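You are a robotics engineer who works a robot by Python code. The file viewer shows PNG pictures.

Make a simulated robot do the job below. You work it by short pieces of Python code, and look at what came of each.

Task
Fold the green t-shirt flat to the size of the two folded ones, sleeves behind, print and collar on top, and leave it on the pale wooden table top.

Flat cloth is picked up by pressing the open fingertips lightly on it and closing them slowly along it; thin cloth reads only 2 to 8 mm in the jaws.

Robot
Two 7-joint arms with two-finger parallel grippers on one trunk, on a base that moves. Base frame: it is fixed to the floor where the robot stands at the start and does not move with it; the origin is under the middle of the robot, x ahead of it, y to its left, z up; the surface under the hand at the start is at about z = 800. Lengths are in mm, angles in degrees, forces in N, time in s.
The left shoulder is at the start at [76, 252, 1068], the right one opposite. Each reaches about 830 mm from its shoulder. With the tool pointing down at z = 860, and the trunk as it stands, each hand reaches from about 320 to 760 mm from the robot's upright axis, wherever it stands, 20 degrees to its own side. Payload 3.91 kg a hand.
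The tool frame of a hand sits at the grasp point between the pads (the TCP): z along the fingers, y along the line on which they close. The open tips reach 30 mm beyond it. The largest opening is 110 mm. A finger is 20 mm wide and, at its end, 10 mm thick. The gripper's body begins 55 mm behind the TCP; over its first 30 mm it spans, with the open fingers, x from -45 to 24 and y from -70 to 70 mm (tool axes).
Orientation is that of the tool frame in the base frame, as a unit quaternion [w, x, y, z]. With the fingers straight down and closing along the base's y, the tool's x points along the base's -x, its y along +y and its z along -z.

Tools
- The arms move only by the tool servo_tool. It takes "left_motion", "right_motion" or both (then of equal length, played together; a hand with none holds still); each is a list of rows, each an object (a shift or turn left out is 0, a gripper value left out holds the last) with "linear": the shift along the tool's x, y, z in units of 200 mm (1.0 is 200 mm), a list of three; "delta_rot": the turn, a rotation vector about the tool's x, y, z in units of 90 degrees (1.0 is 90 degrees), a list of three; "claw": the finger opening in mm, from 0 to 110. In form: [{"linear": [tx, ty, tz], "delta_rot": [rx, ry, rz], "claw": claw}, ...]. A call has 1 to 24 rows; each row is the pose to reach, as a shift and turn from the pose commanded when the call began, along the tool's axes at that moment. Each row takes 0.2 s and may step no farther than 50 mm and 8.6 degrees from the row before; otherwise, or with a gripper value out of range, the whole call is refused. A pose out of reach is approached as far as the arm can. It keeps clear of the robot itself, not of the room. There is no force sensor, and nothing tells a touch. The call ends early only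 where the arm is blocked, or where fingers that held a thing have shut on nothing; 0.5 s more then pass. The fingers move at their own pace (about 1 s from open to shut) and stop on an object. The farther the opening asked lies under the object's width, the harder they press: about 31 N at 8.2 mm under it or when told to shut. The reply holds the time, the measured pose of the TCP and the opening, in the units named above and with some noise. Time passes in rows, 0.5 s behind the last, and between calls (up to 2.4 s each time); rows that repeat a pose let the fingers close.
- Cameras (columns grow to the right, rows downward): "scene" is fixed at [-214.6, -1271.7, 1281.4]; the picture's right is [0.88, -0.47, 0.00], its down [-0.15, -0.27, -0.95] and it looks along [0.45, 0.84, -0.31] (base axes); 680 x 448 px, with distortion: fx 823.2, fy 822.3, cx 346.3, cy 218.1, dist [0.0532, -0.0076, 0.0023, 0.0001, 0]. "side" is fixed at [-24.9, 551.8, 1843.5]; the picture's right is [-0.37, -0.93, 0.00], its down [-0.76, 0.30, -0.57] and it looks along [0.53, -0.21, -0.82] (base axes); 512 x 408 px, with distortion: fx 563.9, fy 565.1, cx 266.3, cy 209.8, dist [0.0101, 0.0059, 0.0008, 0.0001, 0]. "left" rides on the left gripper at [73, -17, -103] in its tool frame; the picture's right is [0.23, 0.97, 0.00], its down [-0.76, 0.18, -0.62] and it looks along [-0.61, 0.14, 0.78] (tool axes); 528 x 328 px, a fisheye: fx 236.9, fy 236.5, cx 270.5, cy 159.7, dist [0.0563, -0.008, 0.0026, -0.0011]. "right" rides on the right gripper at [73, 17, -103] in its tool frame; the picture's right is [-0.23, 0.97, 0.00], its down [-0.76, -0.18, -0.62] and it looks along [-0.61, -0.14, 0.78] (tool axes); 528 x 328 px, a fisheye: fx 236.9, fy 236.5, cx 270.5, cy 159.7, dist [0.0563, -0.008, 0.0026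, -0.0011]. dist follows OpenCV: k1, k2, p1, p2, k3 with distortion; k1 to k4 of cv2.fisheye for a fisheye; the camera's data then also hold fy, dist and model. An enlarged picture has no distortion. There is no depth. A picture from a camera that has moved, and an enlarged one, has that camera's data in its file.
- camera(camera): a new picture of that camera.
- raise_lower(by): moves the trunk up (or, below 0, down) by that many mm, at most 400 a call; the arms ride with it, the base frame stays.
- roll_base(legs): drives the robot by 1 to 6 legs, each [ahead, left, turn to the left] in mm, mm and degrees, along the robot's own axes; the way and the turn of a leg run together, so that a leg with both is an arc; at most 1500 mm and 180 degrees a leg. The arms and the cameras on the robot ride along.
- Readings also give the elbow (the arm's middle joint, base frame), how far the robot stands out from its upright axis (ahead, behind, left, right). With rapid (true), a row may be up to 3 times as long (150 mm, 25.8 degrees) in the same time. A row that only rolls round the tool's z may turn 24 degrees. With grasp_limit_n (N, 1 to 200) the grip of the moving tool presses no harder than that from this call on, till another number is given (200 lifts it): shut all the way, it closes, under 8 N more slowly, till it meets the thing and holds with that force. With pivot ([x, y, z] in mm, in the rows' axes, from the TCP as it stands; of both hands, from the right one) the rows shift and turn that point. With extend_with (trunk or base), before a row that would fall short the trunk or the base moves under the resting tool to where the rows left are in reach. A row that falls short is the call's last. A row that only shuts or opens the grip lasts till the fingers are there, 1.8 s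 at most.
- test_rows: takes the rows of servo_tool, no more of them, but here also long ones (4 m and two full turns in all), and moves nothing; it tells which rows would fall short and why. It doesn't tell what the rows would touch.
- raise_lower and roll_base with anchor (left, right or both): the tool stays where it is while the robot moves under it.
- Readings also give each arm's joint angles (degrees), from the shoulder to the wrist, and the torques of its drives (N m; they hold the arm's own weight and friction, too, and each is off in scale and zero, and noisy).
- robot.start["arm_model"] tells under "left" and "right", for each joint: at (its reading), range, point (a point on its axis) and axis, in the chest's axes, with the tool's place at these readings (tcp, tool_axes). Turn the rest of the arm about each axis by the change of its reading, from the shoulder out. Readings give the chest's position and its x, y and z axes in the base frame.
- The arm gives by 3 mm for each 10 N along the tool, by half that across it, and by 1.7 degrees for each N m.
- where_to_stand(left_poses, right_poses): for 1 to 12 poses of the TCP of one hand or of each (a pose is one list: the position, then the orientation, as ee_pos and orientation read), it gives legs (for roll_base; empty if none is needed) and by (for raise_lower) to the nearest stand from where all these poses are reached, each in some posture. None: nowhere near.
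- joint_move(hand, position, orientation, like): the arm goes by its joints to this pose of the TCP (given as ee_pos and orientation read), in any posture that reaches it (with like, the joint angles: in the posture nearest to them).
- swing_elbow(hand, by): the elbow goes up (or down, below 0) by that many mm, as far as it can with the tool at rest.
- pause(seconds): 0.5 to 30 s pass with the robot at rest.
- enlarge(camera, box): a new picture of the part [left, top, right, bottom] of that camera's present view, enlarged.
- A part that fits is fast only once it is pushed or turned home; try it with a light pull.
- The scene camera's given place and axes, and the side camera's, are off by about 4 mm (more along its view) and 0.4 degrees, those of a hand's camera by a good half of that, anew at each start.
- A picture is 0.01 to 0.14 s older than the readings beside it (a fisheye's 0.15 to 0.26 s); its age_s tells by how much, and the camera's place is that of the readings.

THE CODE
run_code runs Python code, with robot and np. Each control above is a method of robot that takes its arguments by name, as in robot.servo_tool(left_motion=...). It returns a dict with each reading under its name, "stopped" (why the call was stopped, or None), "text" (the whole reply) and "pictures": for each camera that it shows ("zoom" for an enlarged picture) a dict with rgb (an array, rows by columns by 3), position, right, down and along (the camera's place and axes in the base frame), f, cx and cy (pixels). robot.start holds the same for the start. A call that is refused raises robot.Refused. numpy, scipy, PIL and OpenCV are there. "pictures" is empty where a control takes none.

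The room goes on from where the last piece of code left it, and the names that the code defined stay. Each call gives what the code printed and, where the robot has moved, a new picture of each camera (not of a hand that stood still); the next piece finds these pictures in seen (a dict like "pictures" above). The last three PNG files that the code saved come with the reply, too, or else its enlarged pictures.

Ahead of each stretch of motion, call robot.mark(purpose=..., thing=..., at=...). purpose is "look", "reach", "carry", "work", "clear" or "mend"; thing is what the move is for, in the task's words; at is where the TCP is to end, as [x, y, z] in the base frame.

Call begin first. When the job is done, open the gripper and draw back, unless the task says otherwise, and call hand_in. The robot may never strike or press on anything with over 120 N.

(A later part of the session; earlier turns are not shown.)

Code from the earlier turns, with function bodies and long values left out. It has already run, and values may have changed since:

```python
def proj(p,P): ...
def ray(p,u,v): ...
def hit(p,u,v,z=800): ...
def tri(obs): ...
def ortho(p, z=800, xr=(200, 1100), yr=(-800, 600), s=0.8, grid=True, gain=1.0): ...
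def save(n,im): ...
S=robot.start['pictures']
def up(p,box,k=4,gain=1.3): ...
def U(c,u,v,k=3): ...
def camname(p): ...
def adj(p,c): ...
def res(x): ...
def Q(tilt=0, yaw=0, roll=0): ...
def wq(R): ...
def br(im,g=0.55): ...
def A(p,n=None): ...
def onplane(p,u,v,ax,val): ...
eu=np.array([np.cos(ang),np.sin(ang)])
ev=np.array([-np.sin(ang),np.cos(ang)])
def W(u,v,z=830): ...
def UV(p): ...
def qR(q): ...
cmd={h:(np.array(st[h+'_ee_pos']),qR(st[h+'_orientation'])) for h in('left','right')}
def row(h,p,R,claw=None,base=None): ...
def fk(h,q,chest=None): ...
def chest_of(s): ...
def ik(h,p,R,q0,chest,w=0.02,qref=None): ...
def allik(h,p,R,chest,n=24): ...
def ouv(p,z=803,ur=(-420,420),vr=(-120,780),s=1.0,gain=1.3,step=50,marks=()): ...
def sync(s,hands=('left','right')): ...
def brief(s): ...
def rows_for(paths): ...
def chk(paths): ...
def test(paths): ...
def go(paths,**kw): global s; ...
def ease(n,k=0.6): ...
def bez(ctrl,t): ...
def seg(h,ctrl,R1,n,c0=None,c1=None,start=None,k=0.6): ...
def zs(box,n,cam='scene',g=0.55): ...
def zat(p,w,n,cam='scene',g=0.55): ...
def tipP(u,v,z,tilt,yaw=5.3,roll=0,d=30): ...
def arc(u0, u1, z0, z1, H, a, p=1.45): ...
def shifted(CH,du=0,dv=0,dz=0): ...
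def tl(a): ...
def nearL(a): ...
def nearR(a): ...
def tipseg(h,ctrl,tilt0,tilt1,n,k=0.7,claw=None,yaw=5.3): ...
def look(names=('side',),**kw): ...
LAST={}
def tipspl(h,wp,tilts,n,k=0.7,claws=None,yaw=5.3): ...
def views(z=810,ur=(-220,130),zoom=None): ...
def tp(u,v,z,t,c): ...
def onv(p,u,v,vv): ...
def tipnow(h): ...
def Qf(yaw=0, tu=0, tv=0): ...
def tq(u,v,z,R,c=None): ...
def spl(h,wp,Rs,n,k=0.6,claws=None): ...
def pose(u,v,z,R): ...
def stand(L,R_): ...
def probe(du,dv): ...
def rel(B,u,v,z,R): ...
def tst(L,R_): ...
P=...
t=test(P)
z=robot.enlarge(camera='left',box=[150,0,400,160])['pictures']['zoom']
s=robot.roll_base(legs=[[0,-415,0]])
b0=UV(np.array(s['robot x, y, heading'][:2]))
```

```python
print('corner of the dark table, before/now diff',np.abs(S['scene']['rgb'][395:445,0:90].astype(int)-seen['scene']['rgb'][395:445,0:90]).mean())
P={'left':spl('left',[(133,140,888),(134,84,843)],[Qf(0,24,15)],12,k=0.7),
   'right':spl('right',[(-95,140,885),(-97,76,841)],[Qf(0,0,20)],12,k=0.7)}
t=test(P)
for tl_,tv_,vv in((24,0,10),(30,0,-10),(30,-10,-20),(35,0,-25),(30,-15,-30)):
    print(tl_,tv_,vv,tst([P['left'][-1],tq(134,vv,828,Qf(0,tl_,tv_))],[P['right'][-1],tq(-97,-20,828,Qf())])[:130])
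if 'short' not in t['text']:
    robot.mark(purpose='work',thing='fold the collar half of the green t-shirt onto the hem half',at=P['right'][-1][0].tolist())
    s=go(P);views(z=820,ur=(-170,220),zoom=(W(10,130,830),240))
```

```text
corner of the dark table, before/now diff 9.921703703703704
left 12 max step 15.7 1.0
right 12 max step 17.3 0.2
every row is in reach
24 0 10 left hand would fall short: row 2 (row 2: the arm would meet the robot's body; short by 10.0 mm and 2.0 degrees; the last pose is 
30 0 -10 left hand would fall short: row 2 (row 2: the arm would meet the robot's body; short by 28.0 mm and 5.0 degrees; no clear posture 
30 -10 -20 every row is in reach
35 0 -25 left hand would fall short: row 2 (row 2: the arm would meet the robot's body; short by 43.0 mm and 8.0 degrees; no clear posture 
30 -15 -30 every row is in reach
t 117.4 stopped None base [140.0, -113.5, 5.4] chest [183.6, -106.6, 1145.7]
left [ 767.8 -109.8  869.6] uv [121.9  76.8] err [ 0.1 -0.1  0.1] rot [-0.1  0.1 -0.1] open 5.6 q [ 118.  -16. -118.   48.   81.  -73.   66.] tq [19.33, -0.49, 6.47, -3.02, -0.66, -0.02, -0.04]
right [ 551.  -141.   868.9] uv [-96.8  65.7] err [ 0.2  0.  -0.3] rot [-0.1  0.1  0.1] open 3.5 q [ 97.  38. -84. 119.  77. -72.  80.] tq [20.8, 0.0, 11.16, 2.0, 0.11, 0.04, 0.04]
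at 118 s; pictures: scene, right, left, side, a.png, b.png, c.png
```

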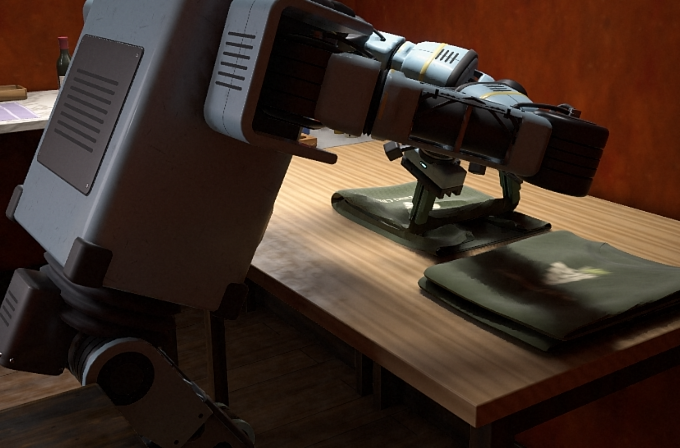

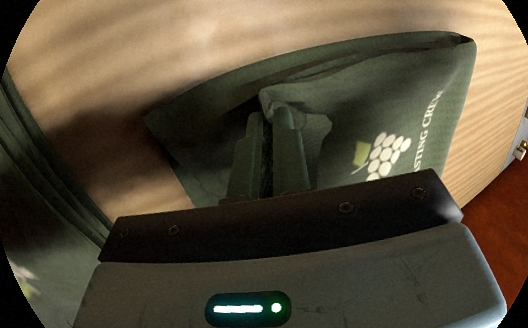

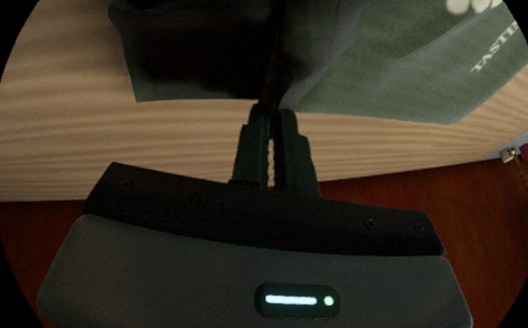

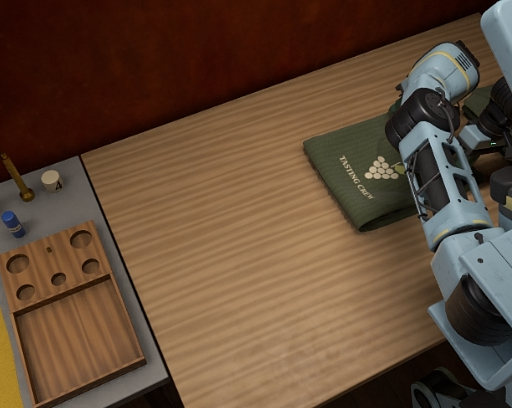

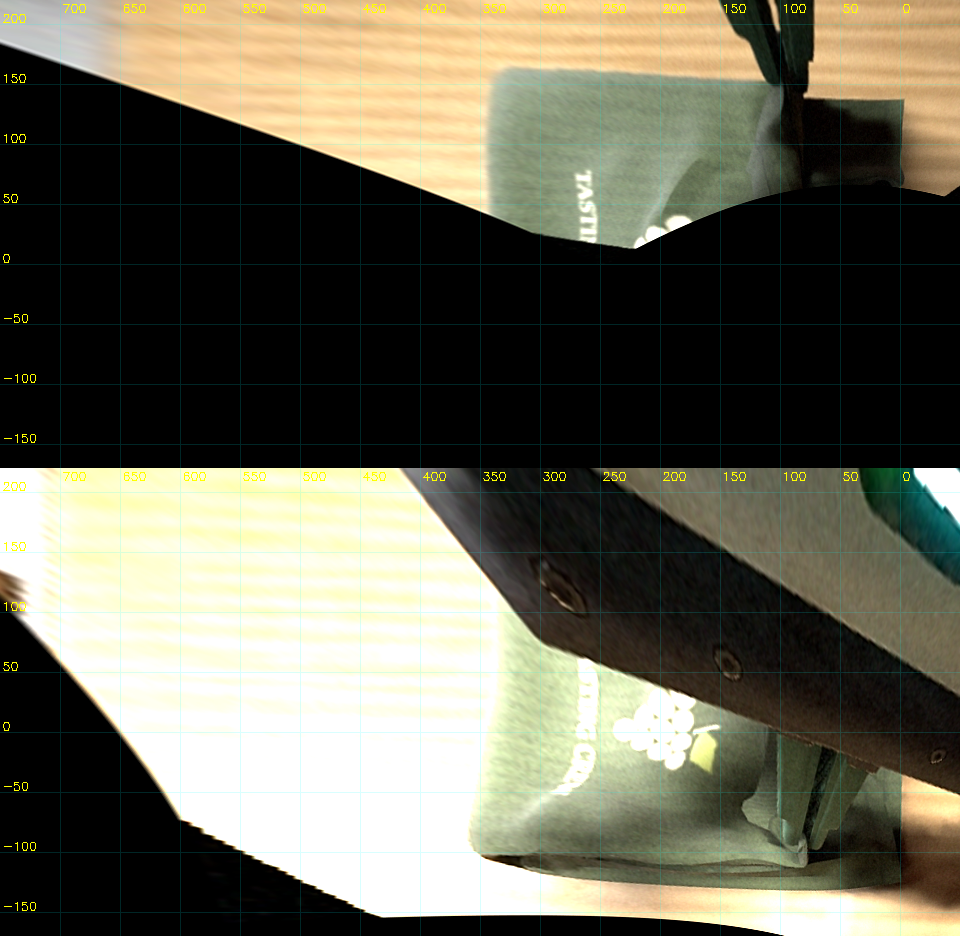

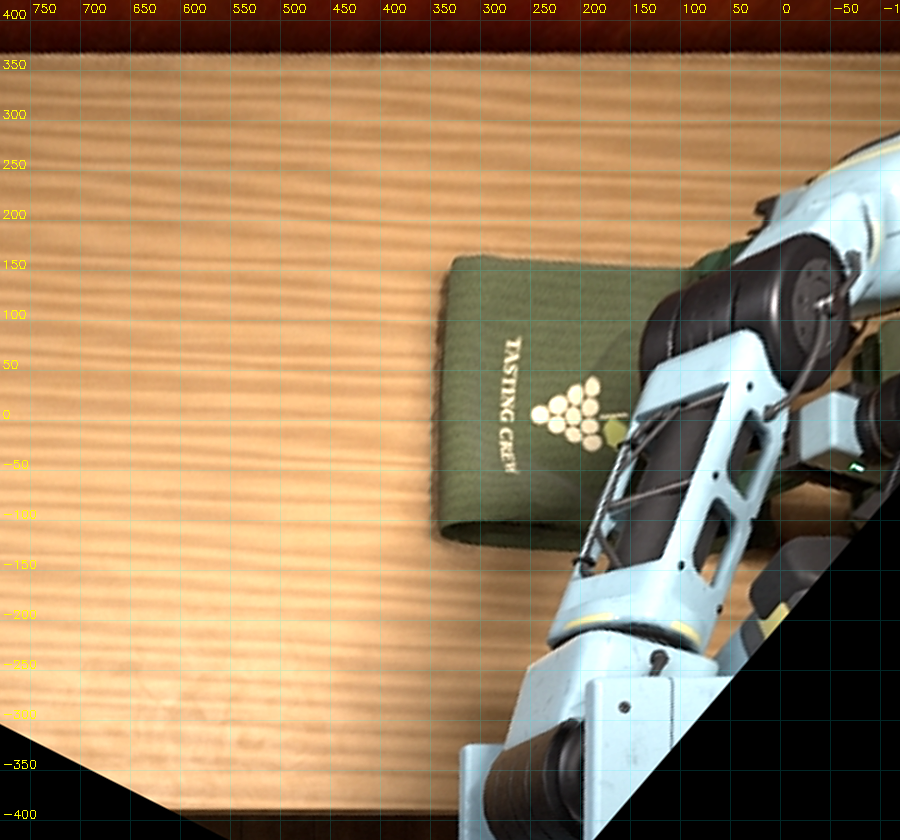

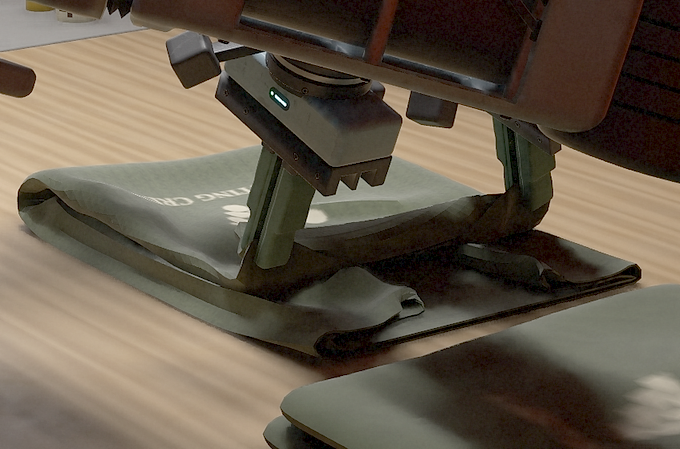

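```python
L=[(134,80,840,25,14,0),(134,78,838,26,13,0),(134,78,838,26,13,15),(134,67,836,27,11,15),(134,55,834,28,8,15),(134,42,833,29,5,15),(134,29,832,30,1,15),(134,16,832,30,-3,15),(134,3,832,30,-7,15),(134,-7,840,30,-11,22),(130,-2,864,28,-13,36),(118,26,896,24,-12,50),(104,66,922,19,-9,60),(88,110,942,14,-6,70),(72,154,956,9,-3,70),(58,196,964,5,0,70),(48,228,968,2,0,70),(44,242,970,0,0,70)]
Rr=[(-97,72,838,22,0),(-97,70,836,24,0),(-97,70,836,24,15),(-97,59,834,25,15),(-97,47,832,25,15),(-97,34,830,24,15),(-97,21,829,22,15),(-97,8,828,19,15),(-97,-5,828,16,15),(-97,-15,836,13,22),(-96,-14,858,10,36),(-94,-6,882,7,50),(-92,4,900,4,60),(-90,12,912,2,66),(-89,18,920,1,66),(-88,22,925,0,66),(-88,24,928,0,66),(-88,25,929,0,66)]
P={'left':[tq(u,v,z,Qf(0,a_,b_),c) for u,v,z,a_,b_,c in L],'right':[tq(u,v,z,Qf(0,0,b_),c) for u,v,z,b_,c in Rr]}
t=test(P)
if 'short' not in t['text']:
    robot.mark(purpose='clear',thing='shoulder corners of the green t-shirt',at=P['right'][-1][0].tolist())
    s=go(P);views(z=822,ur=(-170,220),zoom=(W(10,130,830),240))
```

```text
left 18 max step 49.3 5.8
right 18 max step 26.1 3.0
every row is in reach
t 121.8 stopped None base [140.0, -113.5, 5.4] chest [183.7, -106.7, 1145.9]
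left [674.8  47.5 999.7] uv [ 43.8 242. ] err [-0.2 -0.  -0.3] rot [-0.3 -0.2 -0.3] open 69.6 q [ 133.   24. -104.   86.  105.  -83.   60.] tq [18.82, -0.43, 8.88, -2.33, -0.05, -0.07, 0.03]
right [ 563.8 -180.5  958.5] uv [-87.7  25.2] err [ 0.2  0.2 -0.5] rot [-0.1 -0.1 -0.1] open 65.8 q [112.  33. -82. 118.  89. -96.  85.] tq [21.52, 0.54, 12.0, 0.69, -0.14, -0.17, -0.03]
at 122 s; pictures: scene, right, left, side, a.png, b.png, c.png
```

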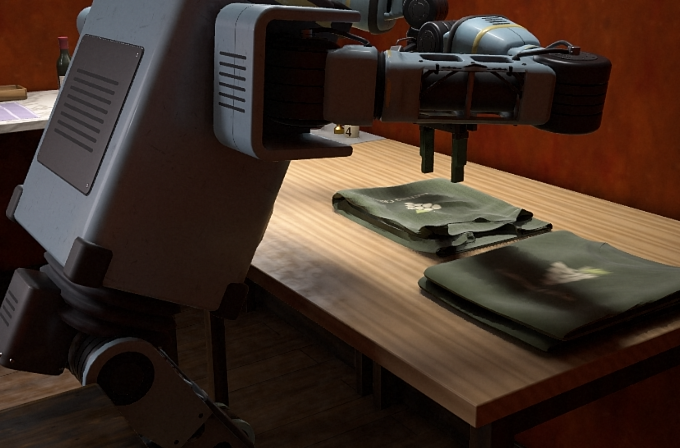

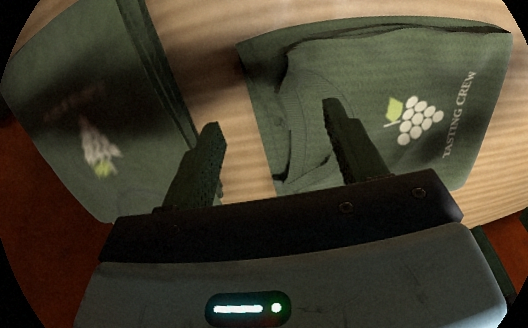

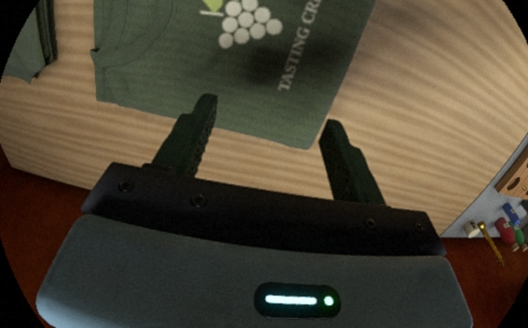

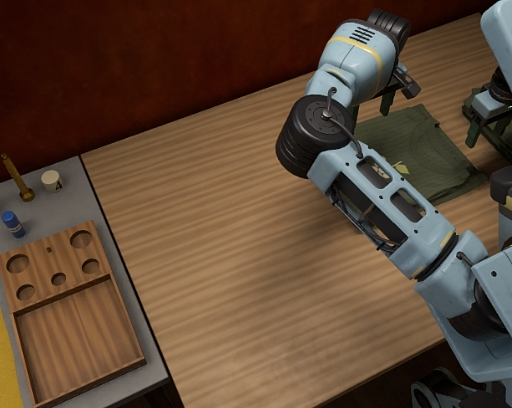

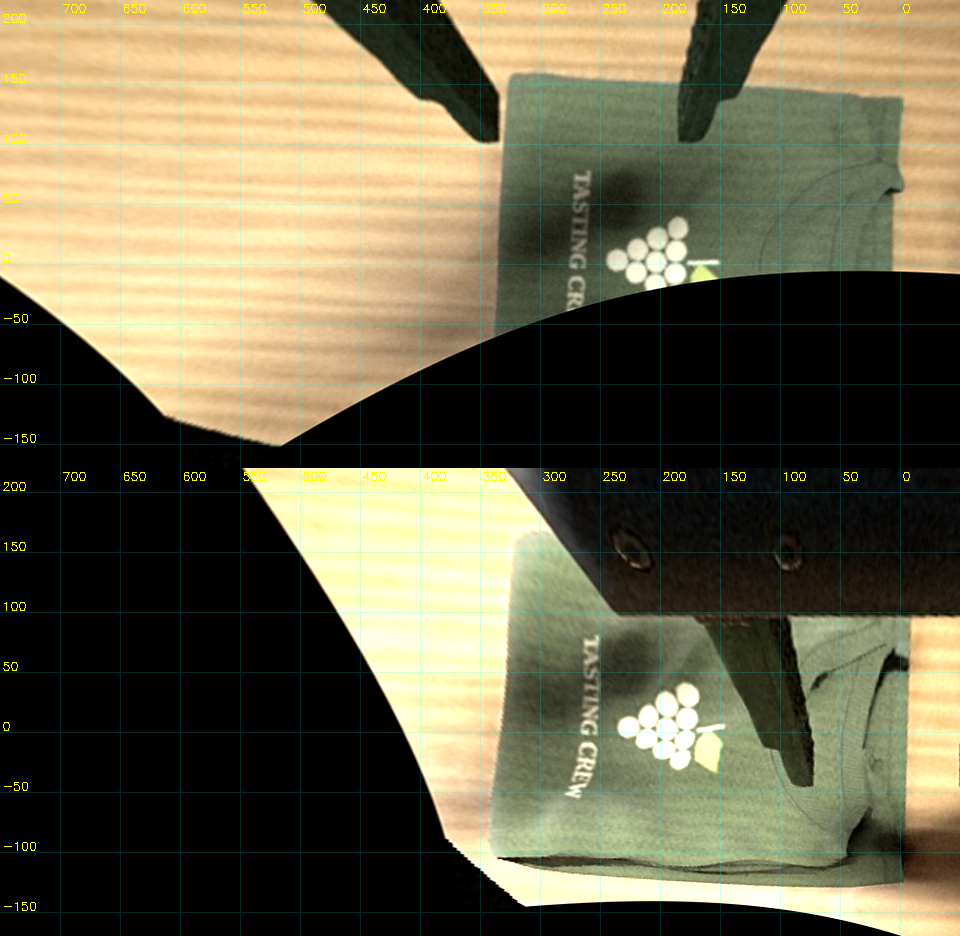

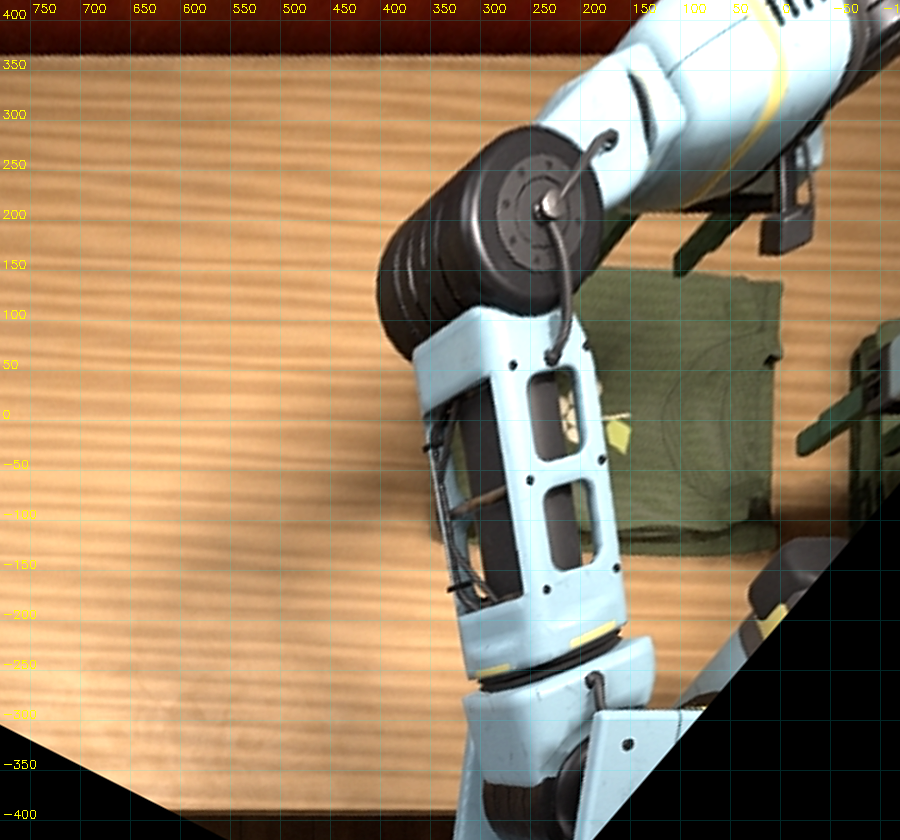

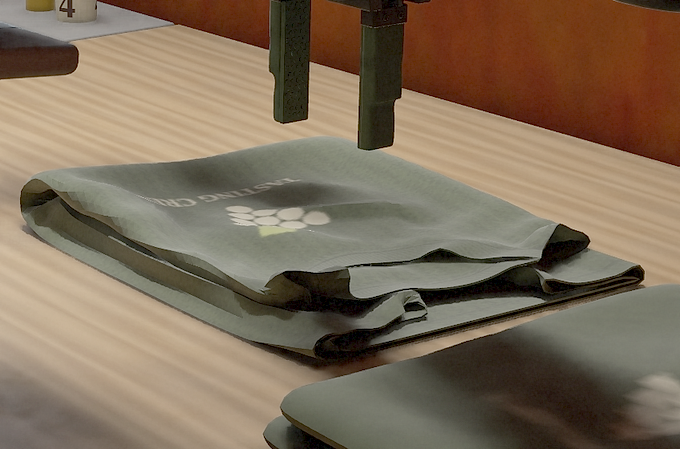

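```python
za=zat(W(-100,200,820),150,'a.png',g=0.5)
zr=robot.enlarge(camera='right',box=[220,0,528,200])['pictures']['zoom'];save('b.png',br(zr['rgb'],0.7))
zc=zat(W(20,30,820),150,'c.png',g=0.5)
```

```text
at 122 s; pictures: a.png, b.png, c.png
```

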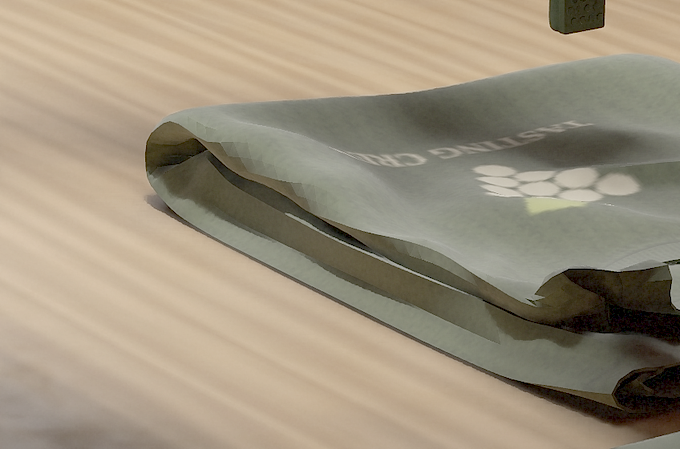

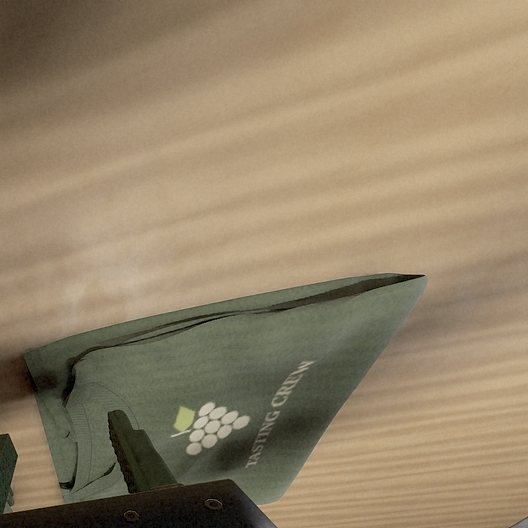

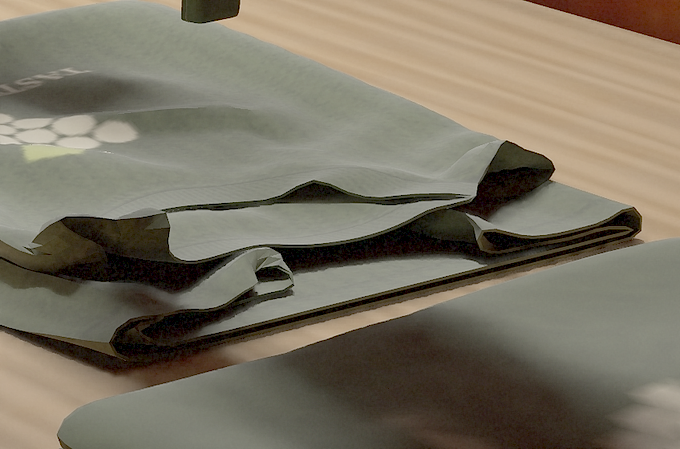

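```python
ZA=A(za,'scene');ZC=A(zc,'scene')
def onu(p,u,v,uu):
    d=ray(p,u,v);t=(uu-UV(p['position'])[0])/(d[:2]@eu);X=p['position']+t*d;return np.r_[UV(X),X[2]].round()
print('loop top near',[onu(ZA,175,113,u) for u in(-115,-105,-95)],'loop bottom',[onu(ZA,165,200,u) for u in(-125,-115)])
print('loop top far',[onv(ZA,625,55,v) for v in(290,305,320)],'mid',[onv(ZA,400,95,v) for v in(305,320)])
for nm,o in {'grape tip':[(ZA,488,171),(zr,243,421)],'T':[(ZA,585,124),(zr,251,463)],'leaf':[(ZA,552,205),(zr,185,418)]}.items():
    X,e=tri(o);print(nm,UV(X).round(),X[2].round(),np.round(e,1))
print('far collar tip',[onv(ZC,505,141,v) for v in(5,15,25)],'near tip',[onv(ZC,165,212,v) for v in(20,30)],'near shoulder',[onv(ZC,65,217,v) for v in(45,55)])
print('hem corners',onv(ZC,120,360,0),onv(ZC,640,232,0))
pl=LAST['left'];pr=LAST['right']
save('a.png',ouv(pr,z=825,ur=(-200,220),vr=(-420,400),s=1.3,gain=1.3))
save('b.png',ouv(pl,z=825,ur=(-200,220),vr=(-420,400),s=1.3,gain=1.6))
```

```text
loop top near [array([-115.,  304.,  847.]), array([-105.,  319.,  842.]), array([-95., 334., 837.])] loop bottom [array([-125.,  297.,  812.]), array([-115.,  313.,  806.])]
loop top far [array([125., 290., 839.]), array([138., 305., 834.]), array([151., 320., 829.])] mid [array([  7., 305., 836.]), array([ 18., 320., 830.])]
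grape tip [  5. 234.] 818.0 [2.5 2.5]
T [ 76. 258.] 821.0 [0.1 0.1]
leaf [-19. 161.] 825.0 [1.9 1.9]
far collar tip [array([ 81.,   5., 850.]), array([ 92.,  15., 846.]), array([102.,  25., 842.])] near tip [array([-81.,  20., 848.]), array([-72.,  30., 843.])] near shoulder [array([-108.,   45.,  844.]), array([-100.,   55.,  840.])]
hem corners [-118.   -0.  803.] [157.   0. 800.]
at 122 s; pictures: a.png, b.png
```

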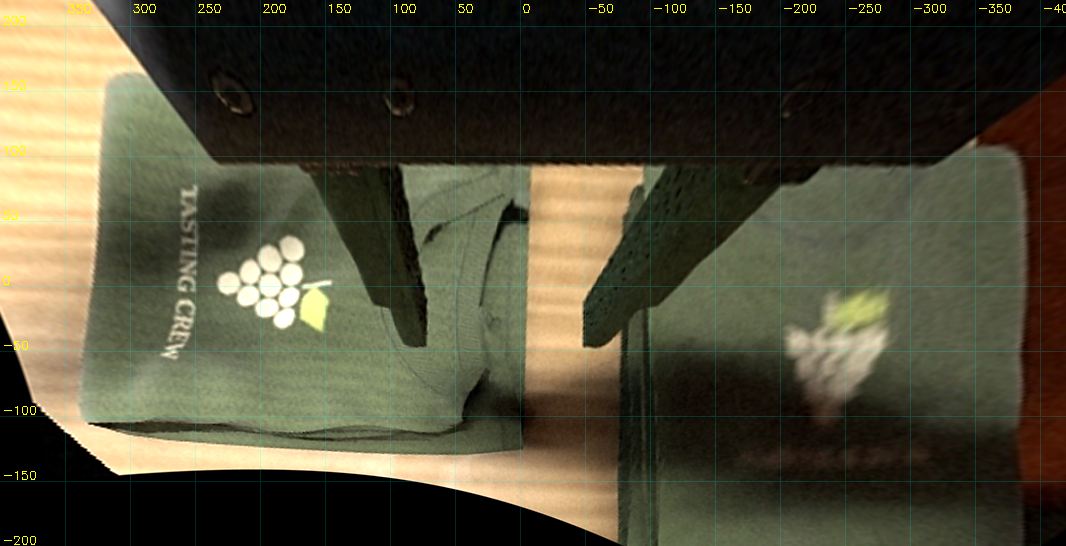

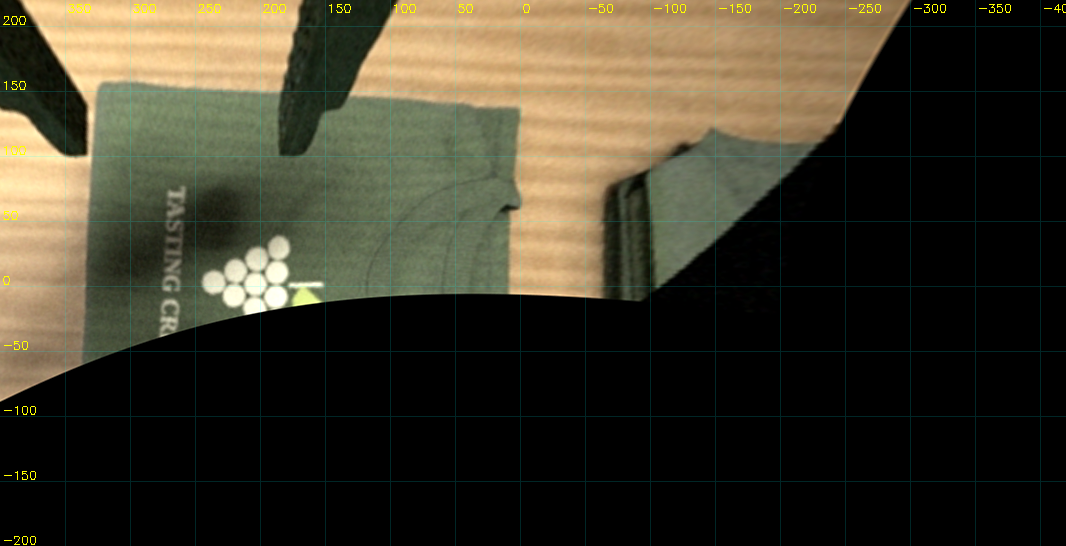

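```python
z1=robot.enlarge(camera='right',box=[240,110,340,210])['pictures']['zoom'];save('a.png',br(z1['rgb'],0.6))
z2=robot.enlarge(camera='left',box=[70,0,190,120])['pictures']['zoom'];save('b.png',br(z2['rgb'],0.5))
z3=zat(W(10,50,835),100,'c.png',cam='side',g=0.55)
```

```text
at 122 s; pictures: a.png, b.png, c.png
```

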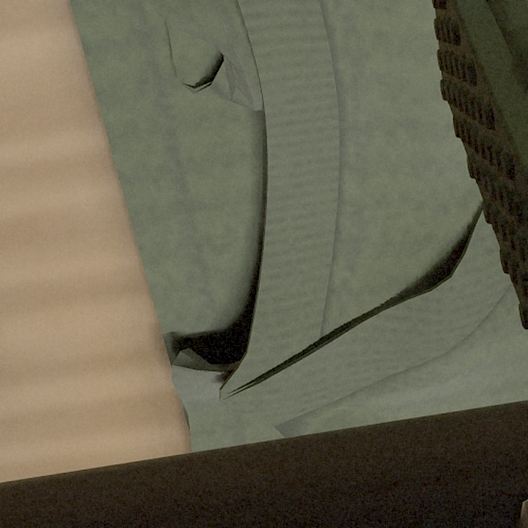

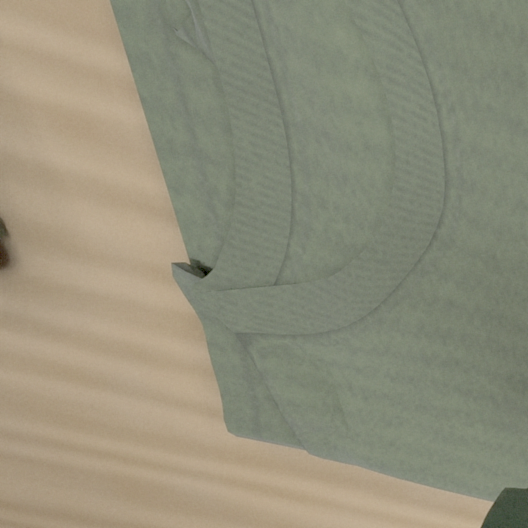

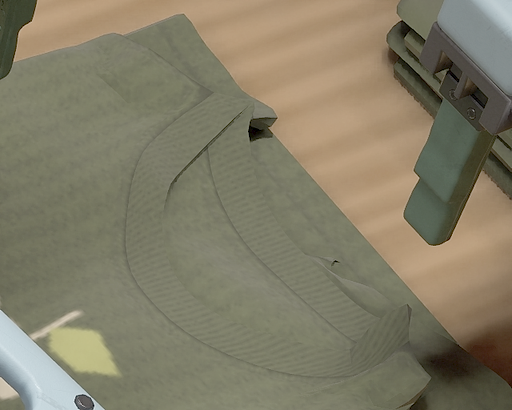

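```python
Z3=A(z3,'side')
for nm,o in {'far tip':[(z1,224,398),(z2,193,291),(Z3,249,100),(ZC,474,196)],'far seam':[(z1,275,428),(z2,238,333),(Z3,212,93),(ZC,505,141)],'near tip':[(Z3,408,305),(ZC,165,212)],'near seam':[(Z3,408,351),(ZC,65,217)],'front band':[(z1,452,277),(Z3,173,183),(ZC,313,181)]}.items():
    X,e=tri(o);print(nm,UV(X).round(),X[2].round(),np.round(e,1))
```

```text
far tip [70.  8.] 829.0 [2.1 1.3 1.4 0.8]
far seam [85. 20.] 835.0 [ 4.5  6.3  5.8 14.2]
near tip [-71.  31.] 843.0 [0.4 0.4]
near seam [-98.  52.] 843.0 [4.6 4.6]
front band [44. 71.] 825.0 [0.7 1.9 2.5]
at 122 s; pictures: none, as the robot has not moved
```

```python
R0=Qf()
A1={'left':spl('left',[(-50,295,910),(-90,312,815)],[R0],10,k=0.9,claws=[60,18,18]),'right':spl('right',[(-87,40,875),(-86,46,814)],[R0],10,k=0.9,claws=[56,18,18])}
up_l=[(-90,312,815,18),(-90,312,824,18),(-90,313,846,18),(-92,320,876,30),(-96,338,910,50),(-102,364,942,70),(-108,394,966,90),(-114,424,982,110),(-118,446,990,110),(-120,456,992,110)]
up_r=[(-86,46,814,18),(-86,46,823,18),(-86,45,845,18),(-88,38,875,30),(-92,20,909,50),(-98,-6,941,70),(-106,-36,965,90),(-113,-66,981,110),(-118,-88,989,110),(-120,-98,991,110)]
P={'left':A1['left']+[tq(u,v,z,R0,c) for u,v,z,c in up_l[:1]],'right':A1['right']+[tq(u,v,z,R0,c) for u,v,z,c in up_r[:1]]}
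P2={'left':[tq(u,v,z,R0,c) for u,v,z,c in up_l[1:]],'right':[tq(u,v,z,R0,c) for u,v,z,c in up_r[1:]]}
t=test({h:P[h]+P2[h] for h in P})
if 'short' not in t['text']:
    robot.mark(purpose='work',thing='pat the folded green t-shirt flat',at=P['right'][-1][0].tolist())
    s=go(P)
    robot.mark(purpose='clear',thing='folded green t-shirt',at=P2['right'][-1][0].tolist())
    s=go(P2)
    za2=zat(W(-100,200,820),150,'a.png',g=0.5)
    zs2=zat(W(10,170,820),200,'b.png',cam='side',g=0.7)
    zc2=zat(W(0,0,820),360,'c.png',g=0.6)
```

```text
left 20 max step 41.7 0.0
right 20 max step 41.7 0.0
every row is in reach
t 124.4 stopped None base [140.0, -113.5, 5.4] chest [183.6, -106.9, 1146.1]
left [535.2 105.1 845.8] uv [-89.8 312.2] err [0.1 0.2 0.8] rot [ 0.  -0.2  0.1] open 17.5 q [ 123.   41. -117.  120.   83.  -68.   79.] tq [13.42, -1.38, 7.47, 0.14, 0.05, -0.04, 0.08]
right [ 563.9 -159.8  843.7] uv [-85.7  45.8] err [ 0.3 -0.2 -0.3] rot [-0.2 -0.1  0.2] open 18.5 q [102.  29. -91. 113.  74. -87.  84.] tq [21.91, 0.69, 11.91, 1.7, -0.08, -0.21, 0.0]
t 126.7 stopped None base [140.0, -113.5, 5.4] chest [184.0, -106.6, 1145.6]
left [ 491.2  246.3 1021.9] uv [-120.6  456.9] err [-0.7  0.8 -0.1] rot [ 0.  -0.1  0.1] open 109.5 q [ 146.   71. -108.  128.  103.  -92.   55.] tq [9.86, -5.02, 8.57, -1.17, -0.02, 0.03, 0.02]
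right [ 542.7 -306.6 1020.6] uv [-120.4  -98.4] err [-0.4 -0.4 -0.4] rot [ 0.  -0.1 -0. ] open 109.9 q [ 117.   56.  -75.  129.  100. -102.   74.] tq [17.05, 0.17, 10.24, -0.53, -0.14, -0.25, -0.04]
at 127 s; pictures: scene, right, left, side, a.png, b.png, c.png
```

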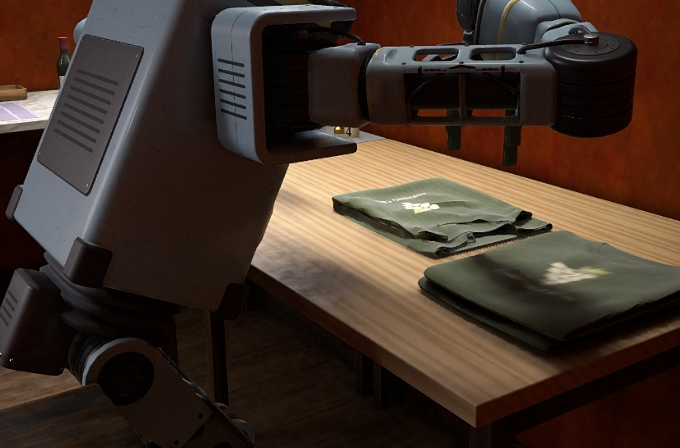

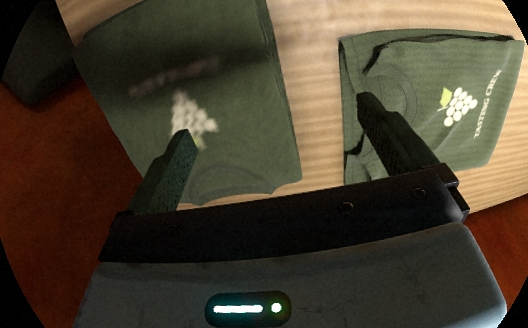

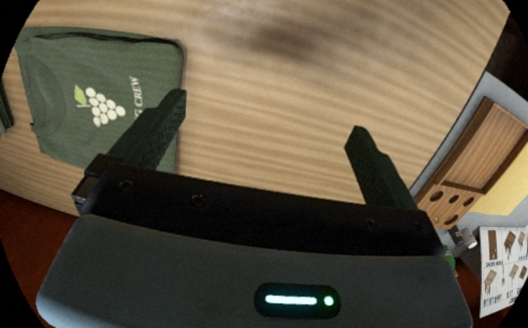

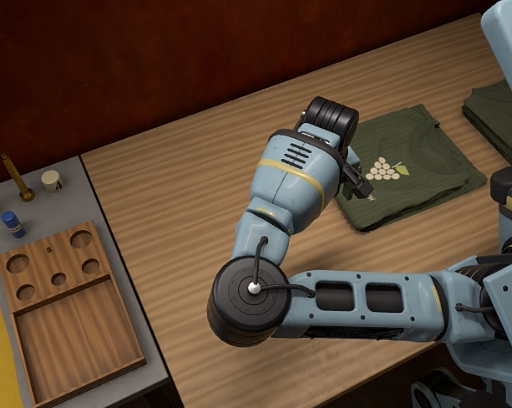

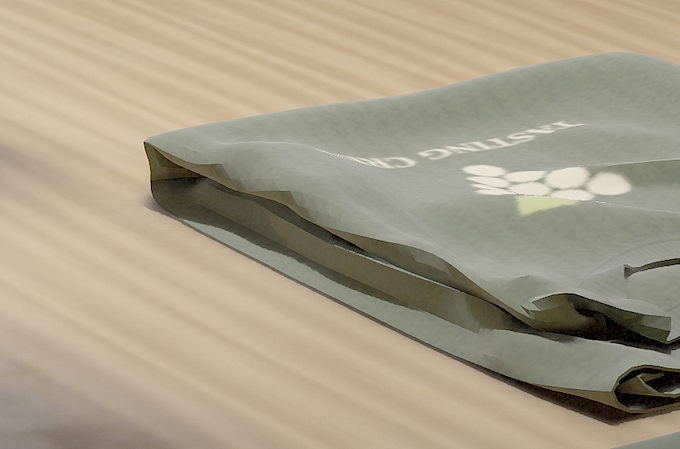

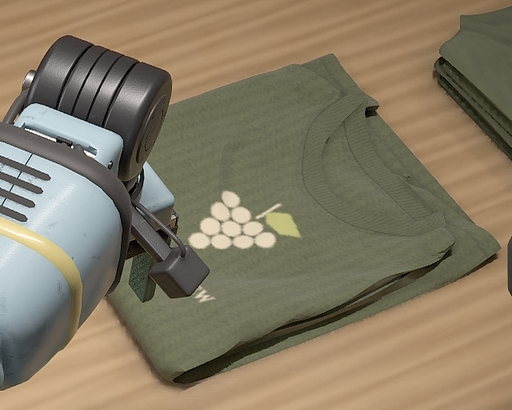

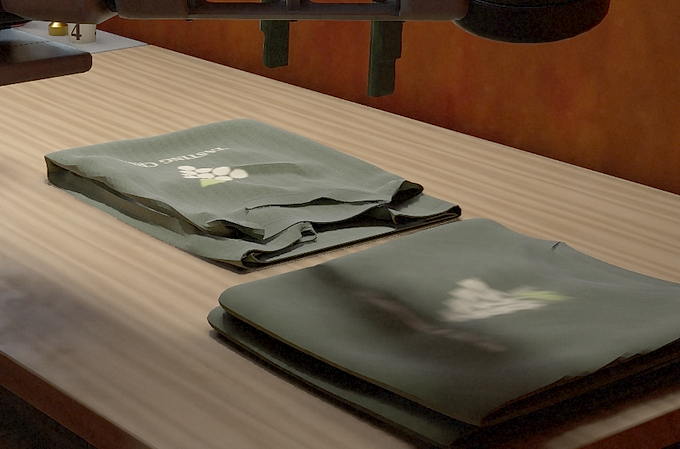

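```python
save('a.png',np.vstack([ouv(seen['right'],z=822,ur=(-260,200),vr=(-420,400),s=1.1,gain=1.3),ouv(seen['left'],z=818,ur=(-200,200),vr=(-420,400),s=1.1,gain=1.6)]))
ZA=A(za2,'scene');print('fold corner',onu(ZA,146,141,-108),'near shoulder',onv(ZA,560,293,50))
d=np.abs(S['scene']['rgb'].astype(float)-seen['scene']['rgb']).mean(2)
save('b.png',np.hstack([br(S['side']['rgb'][130:408,0:200],0.7),br(seen['side']['rgb'][130:408,0:200],0.7)]))
save('c.png',np.vstack([np.hstack([br(x['rgb'][215:448,400:680],0.6),br(x['rgb'][215:448,0:200],0.45)]) for x in(S['scene'],seen['scene'])]))
```

```text
fold corner [-108.  338.  826.] near shoulder [-107.   50.  833.]
at 127 s; pictures: a.png, b.png, c.png
```

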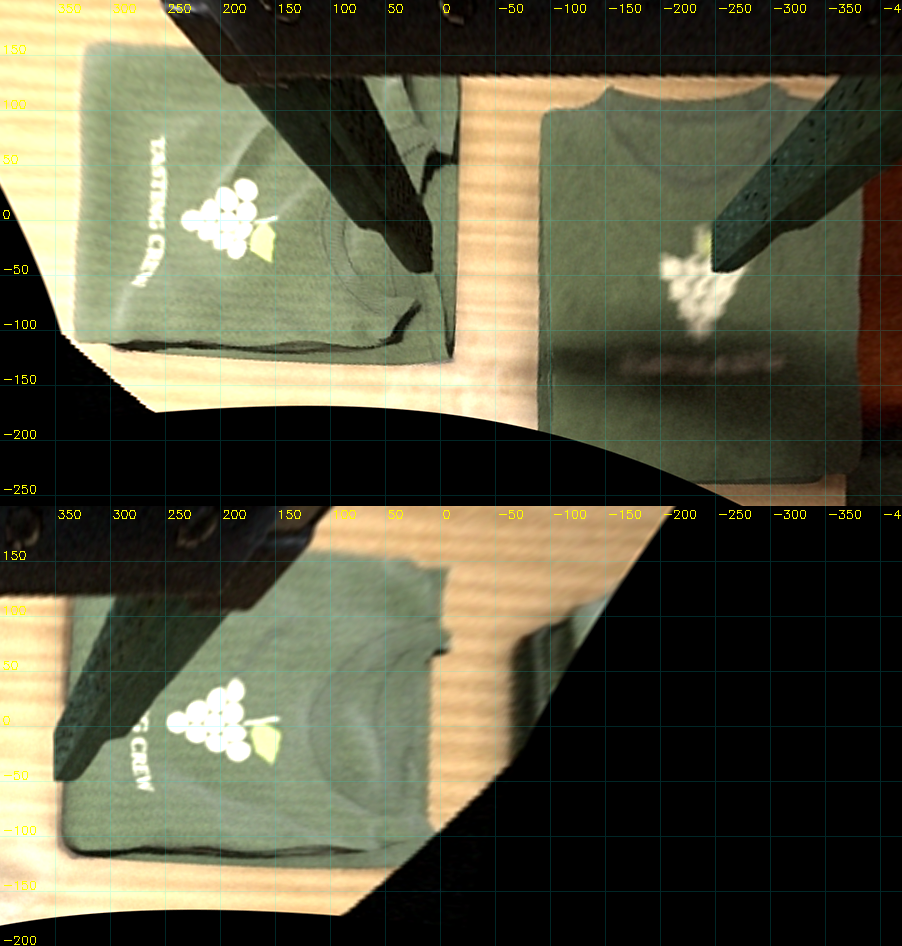

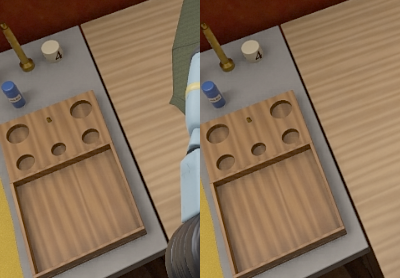

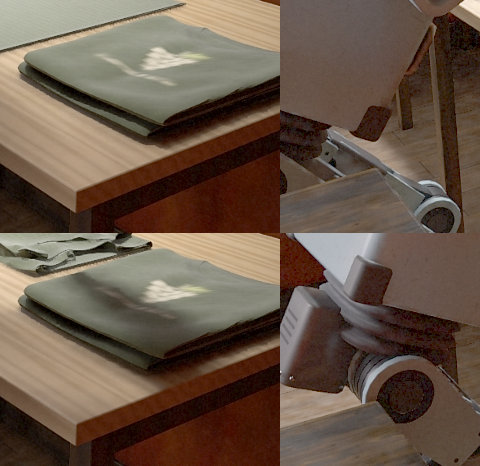

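Request:
hand_in()

```text
Handed in.
```

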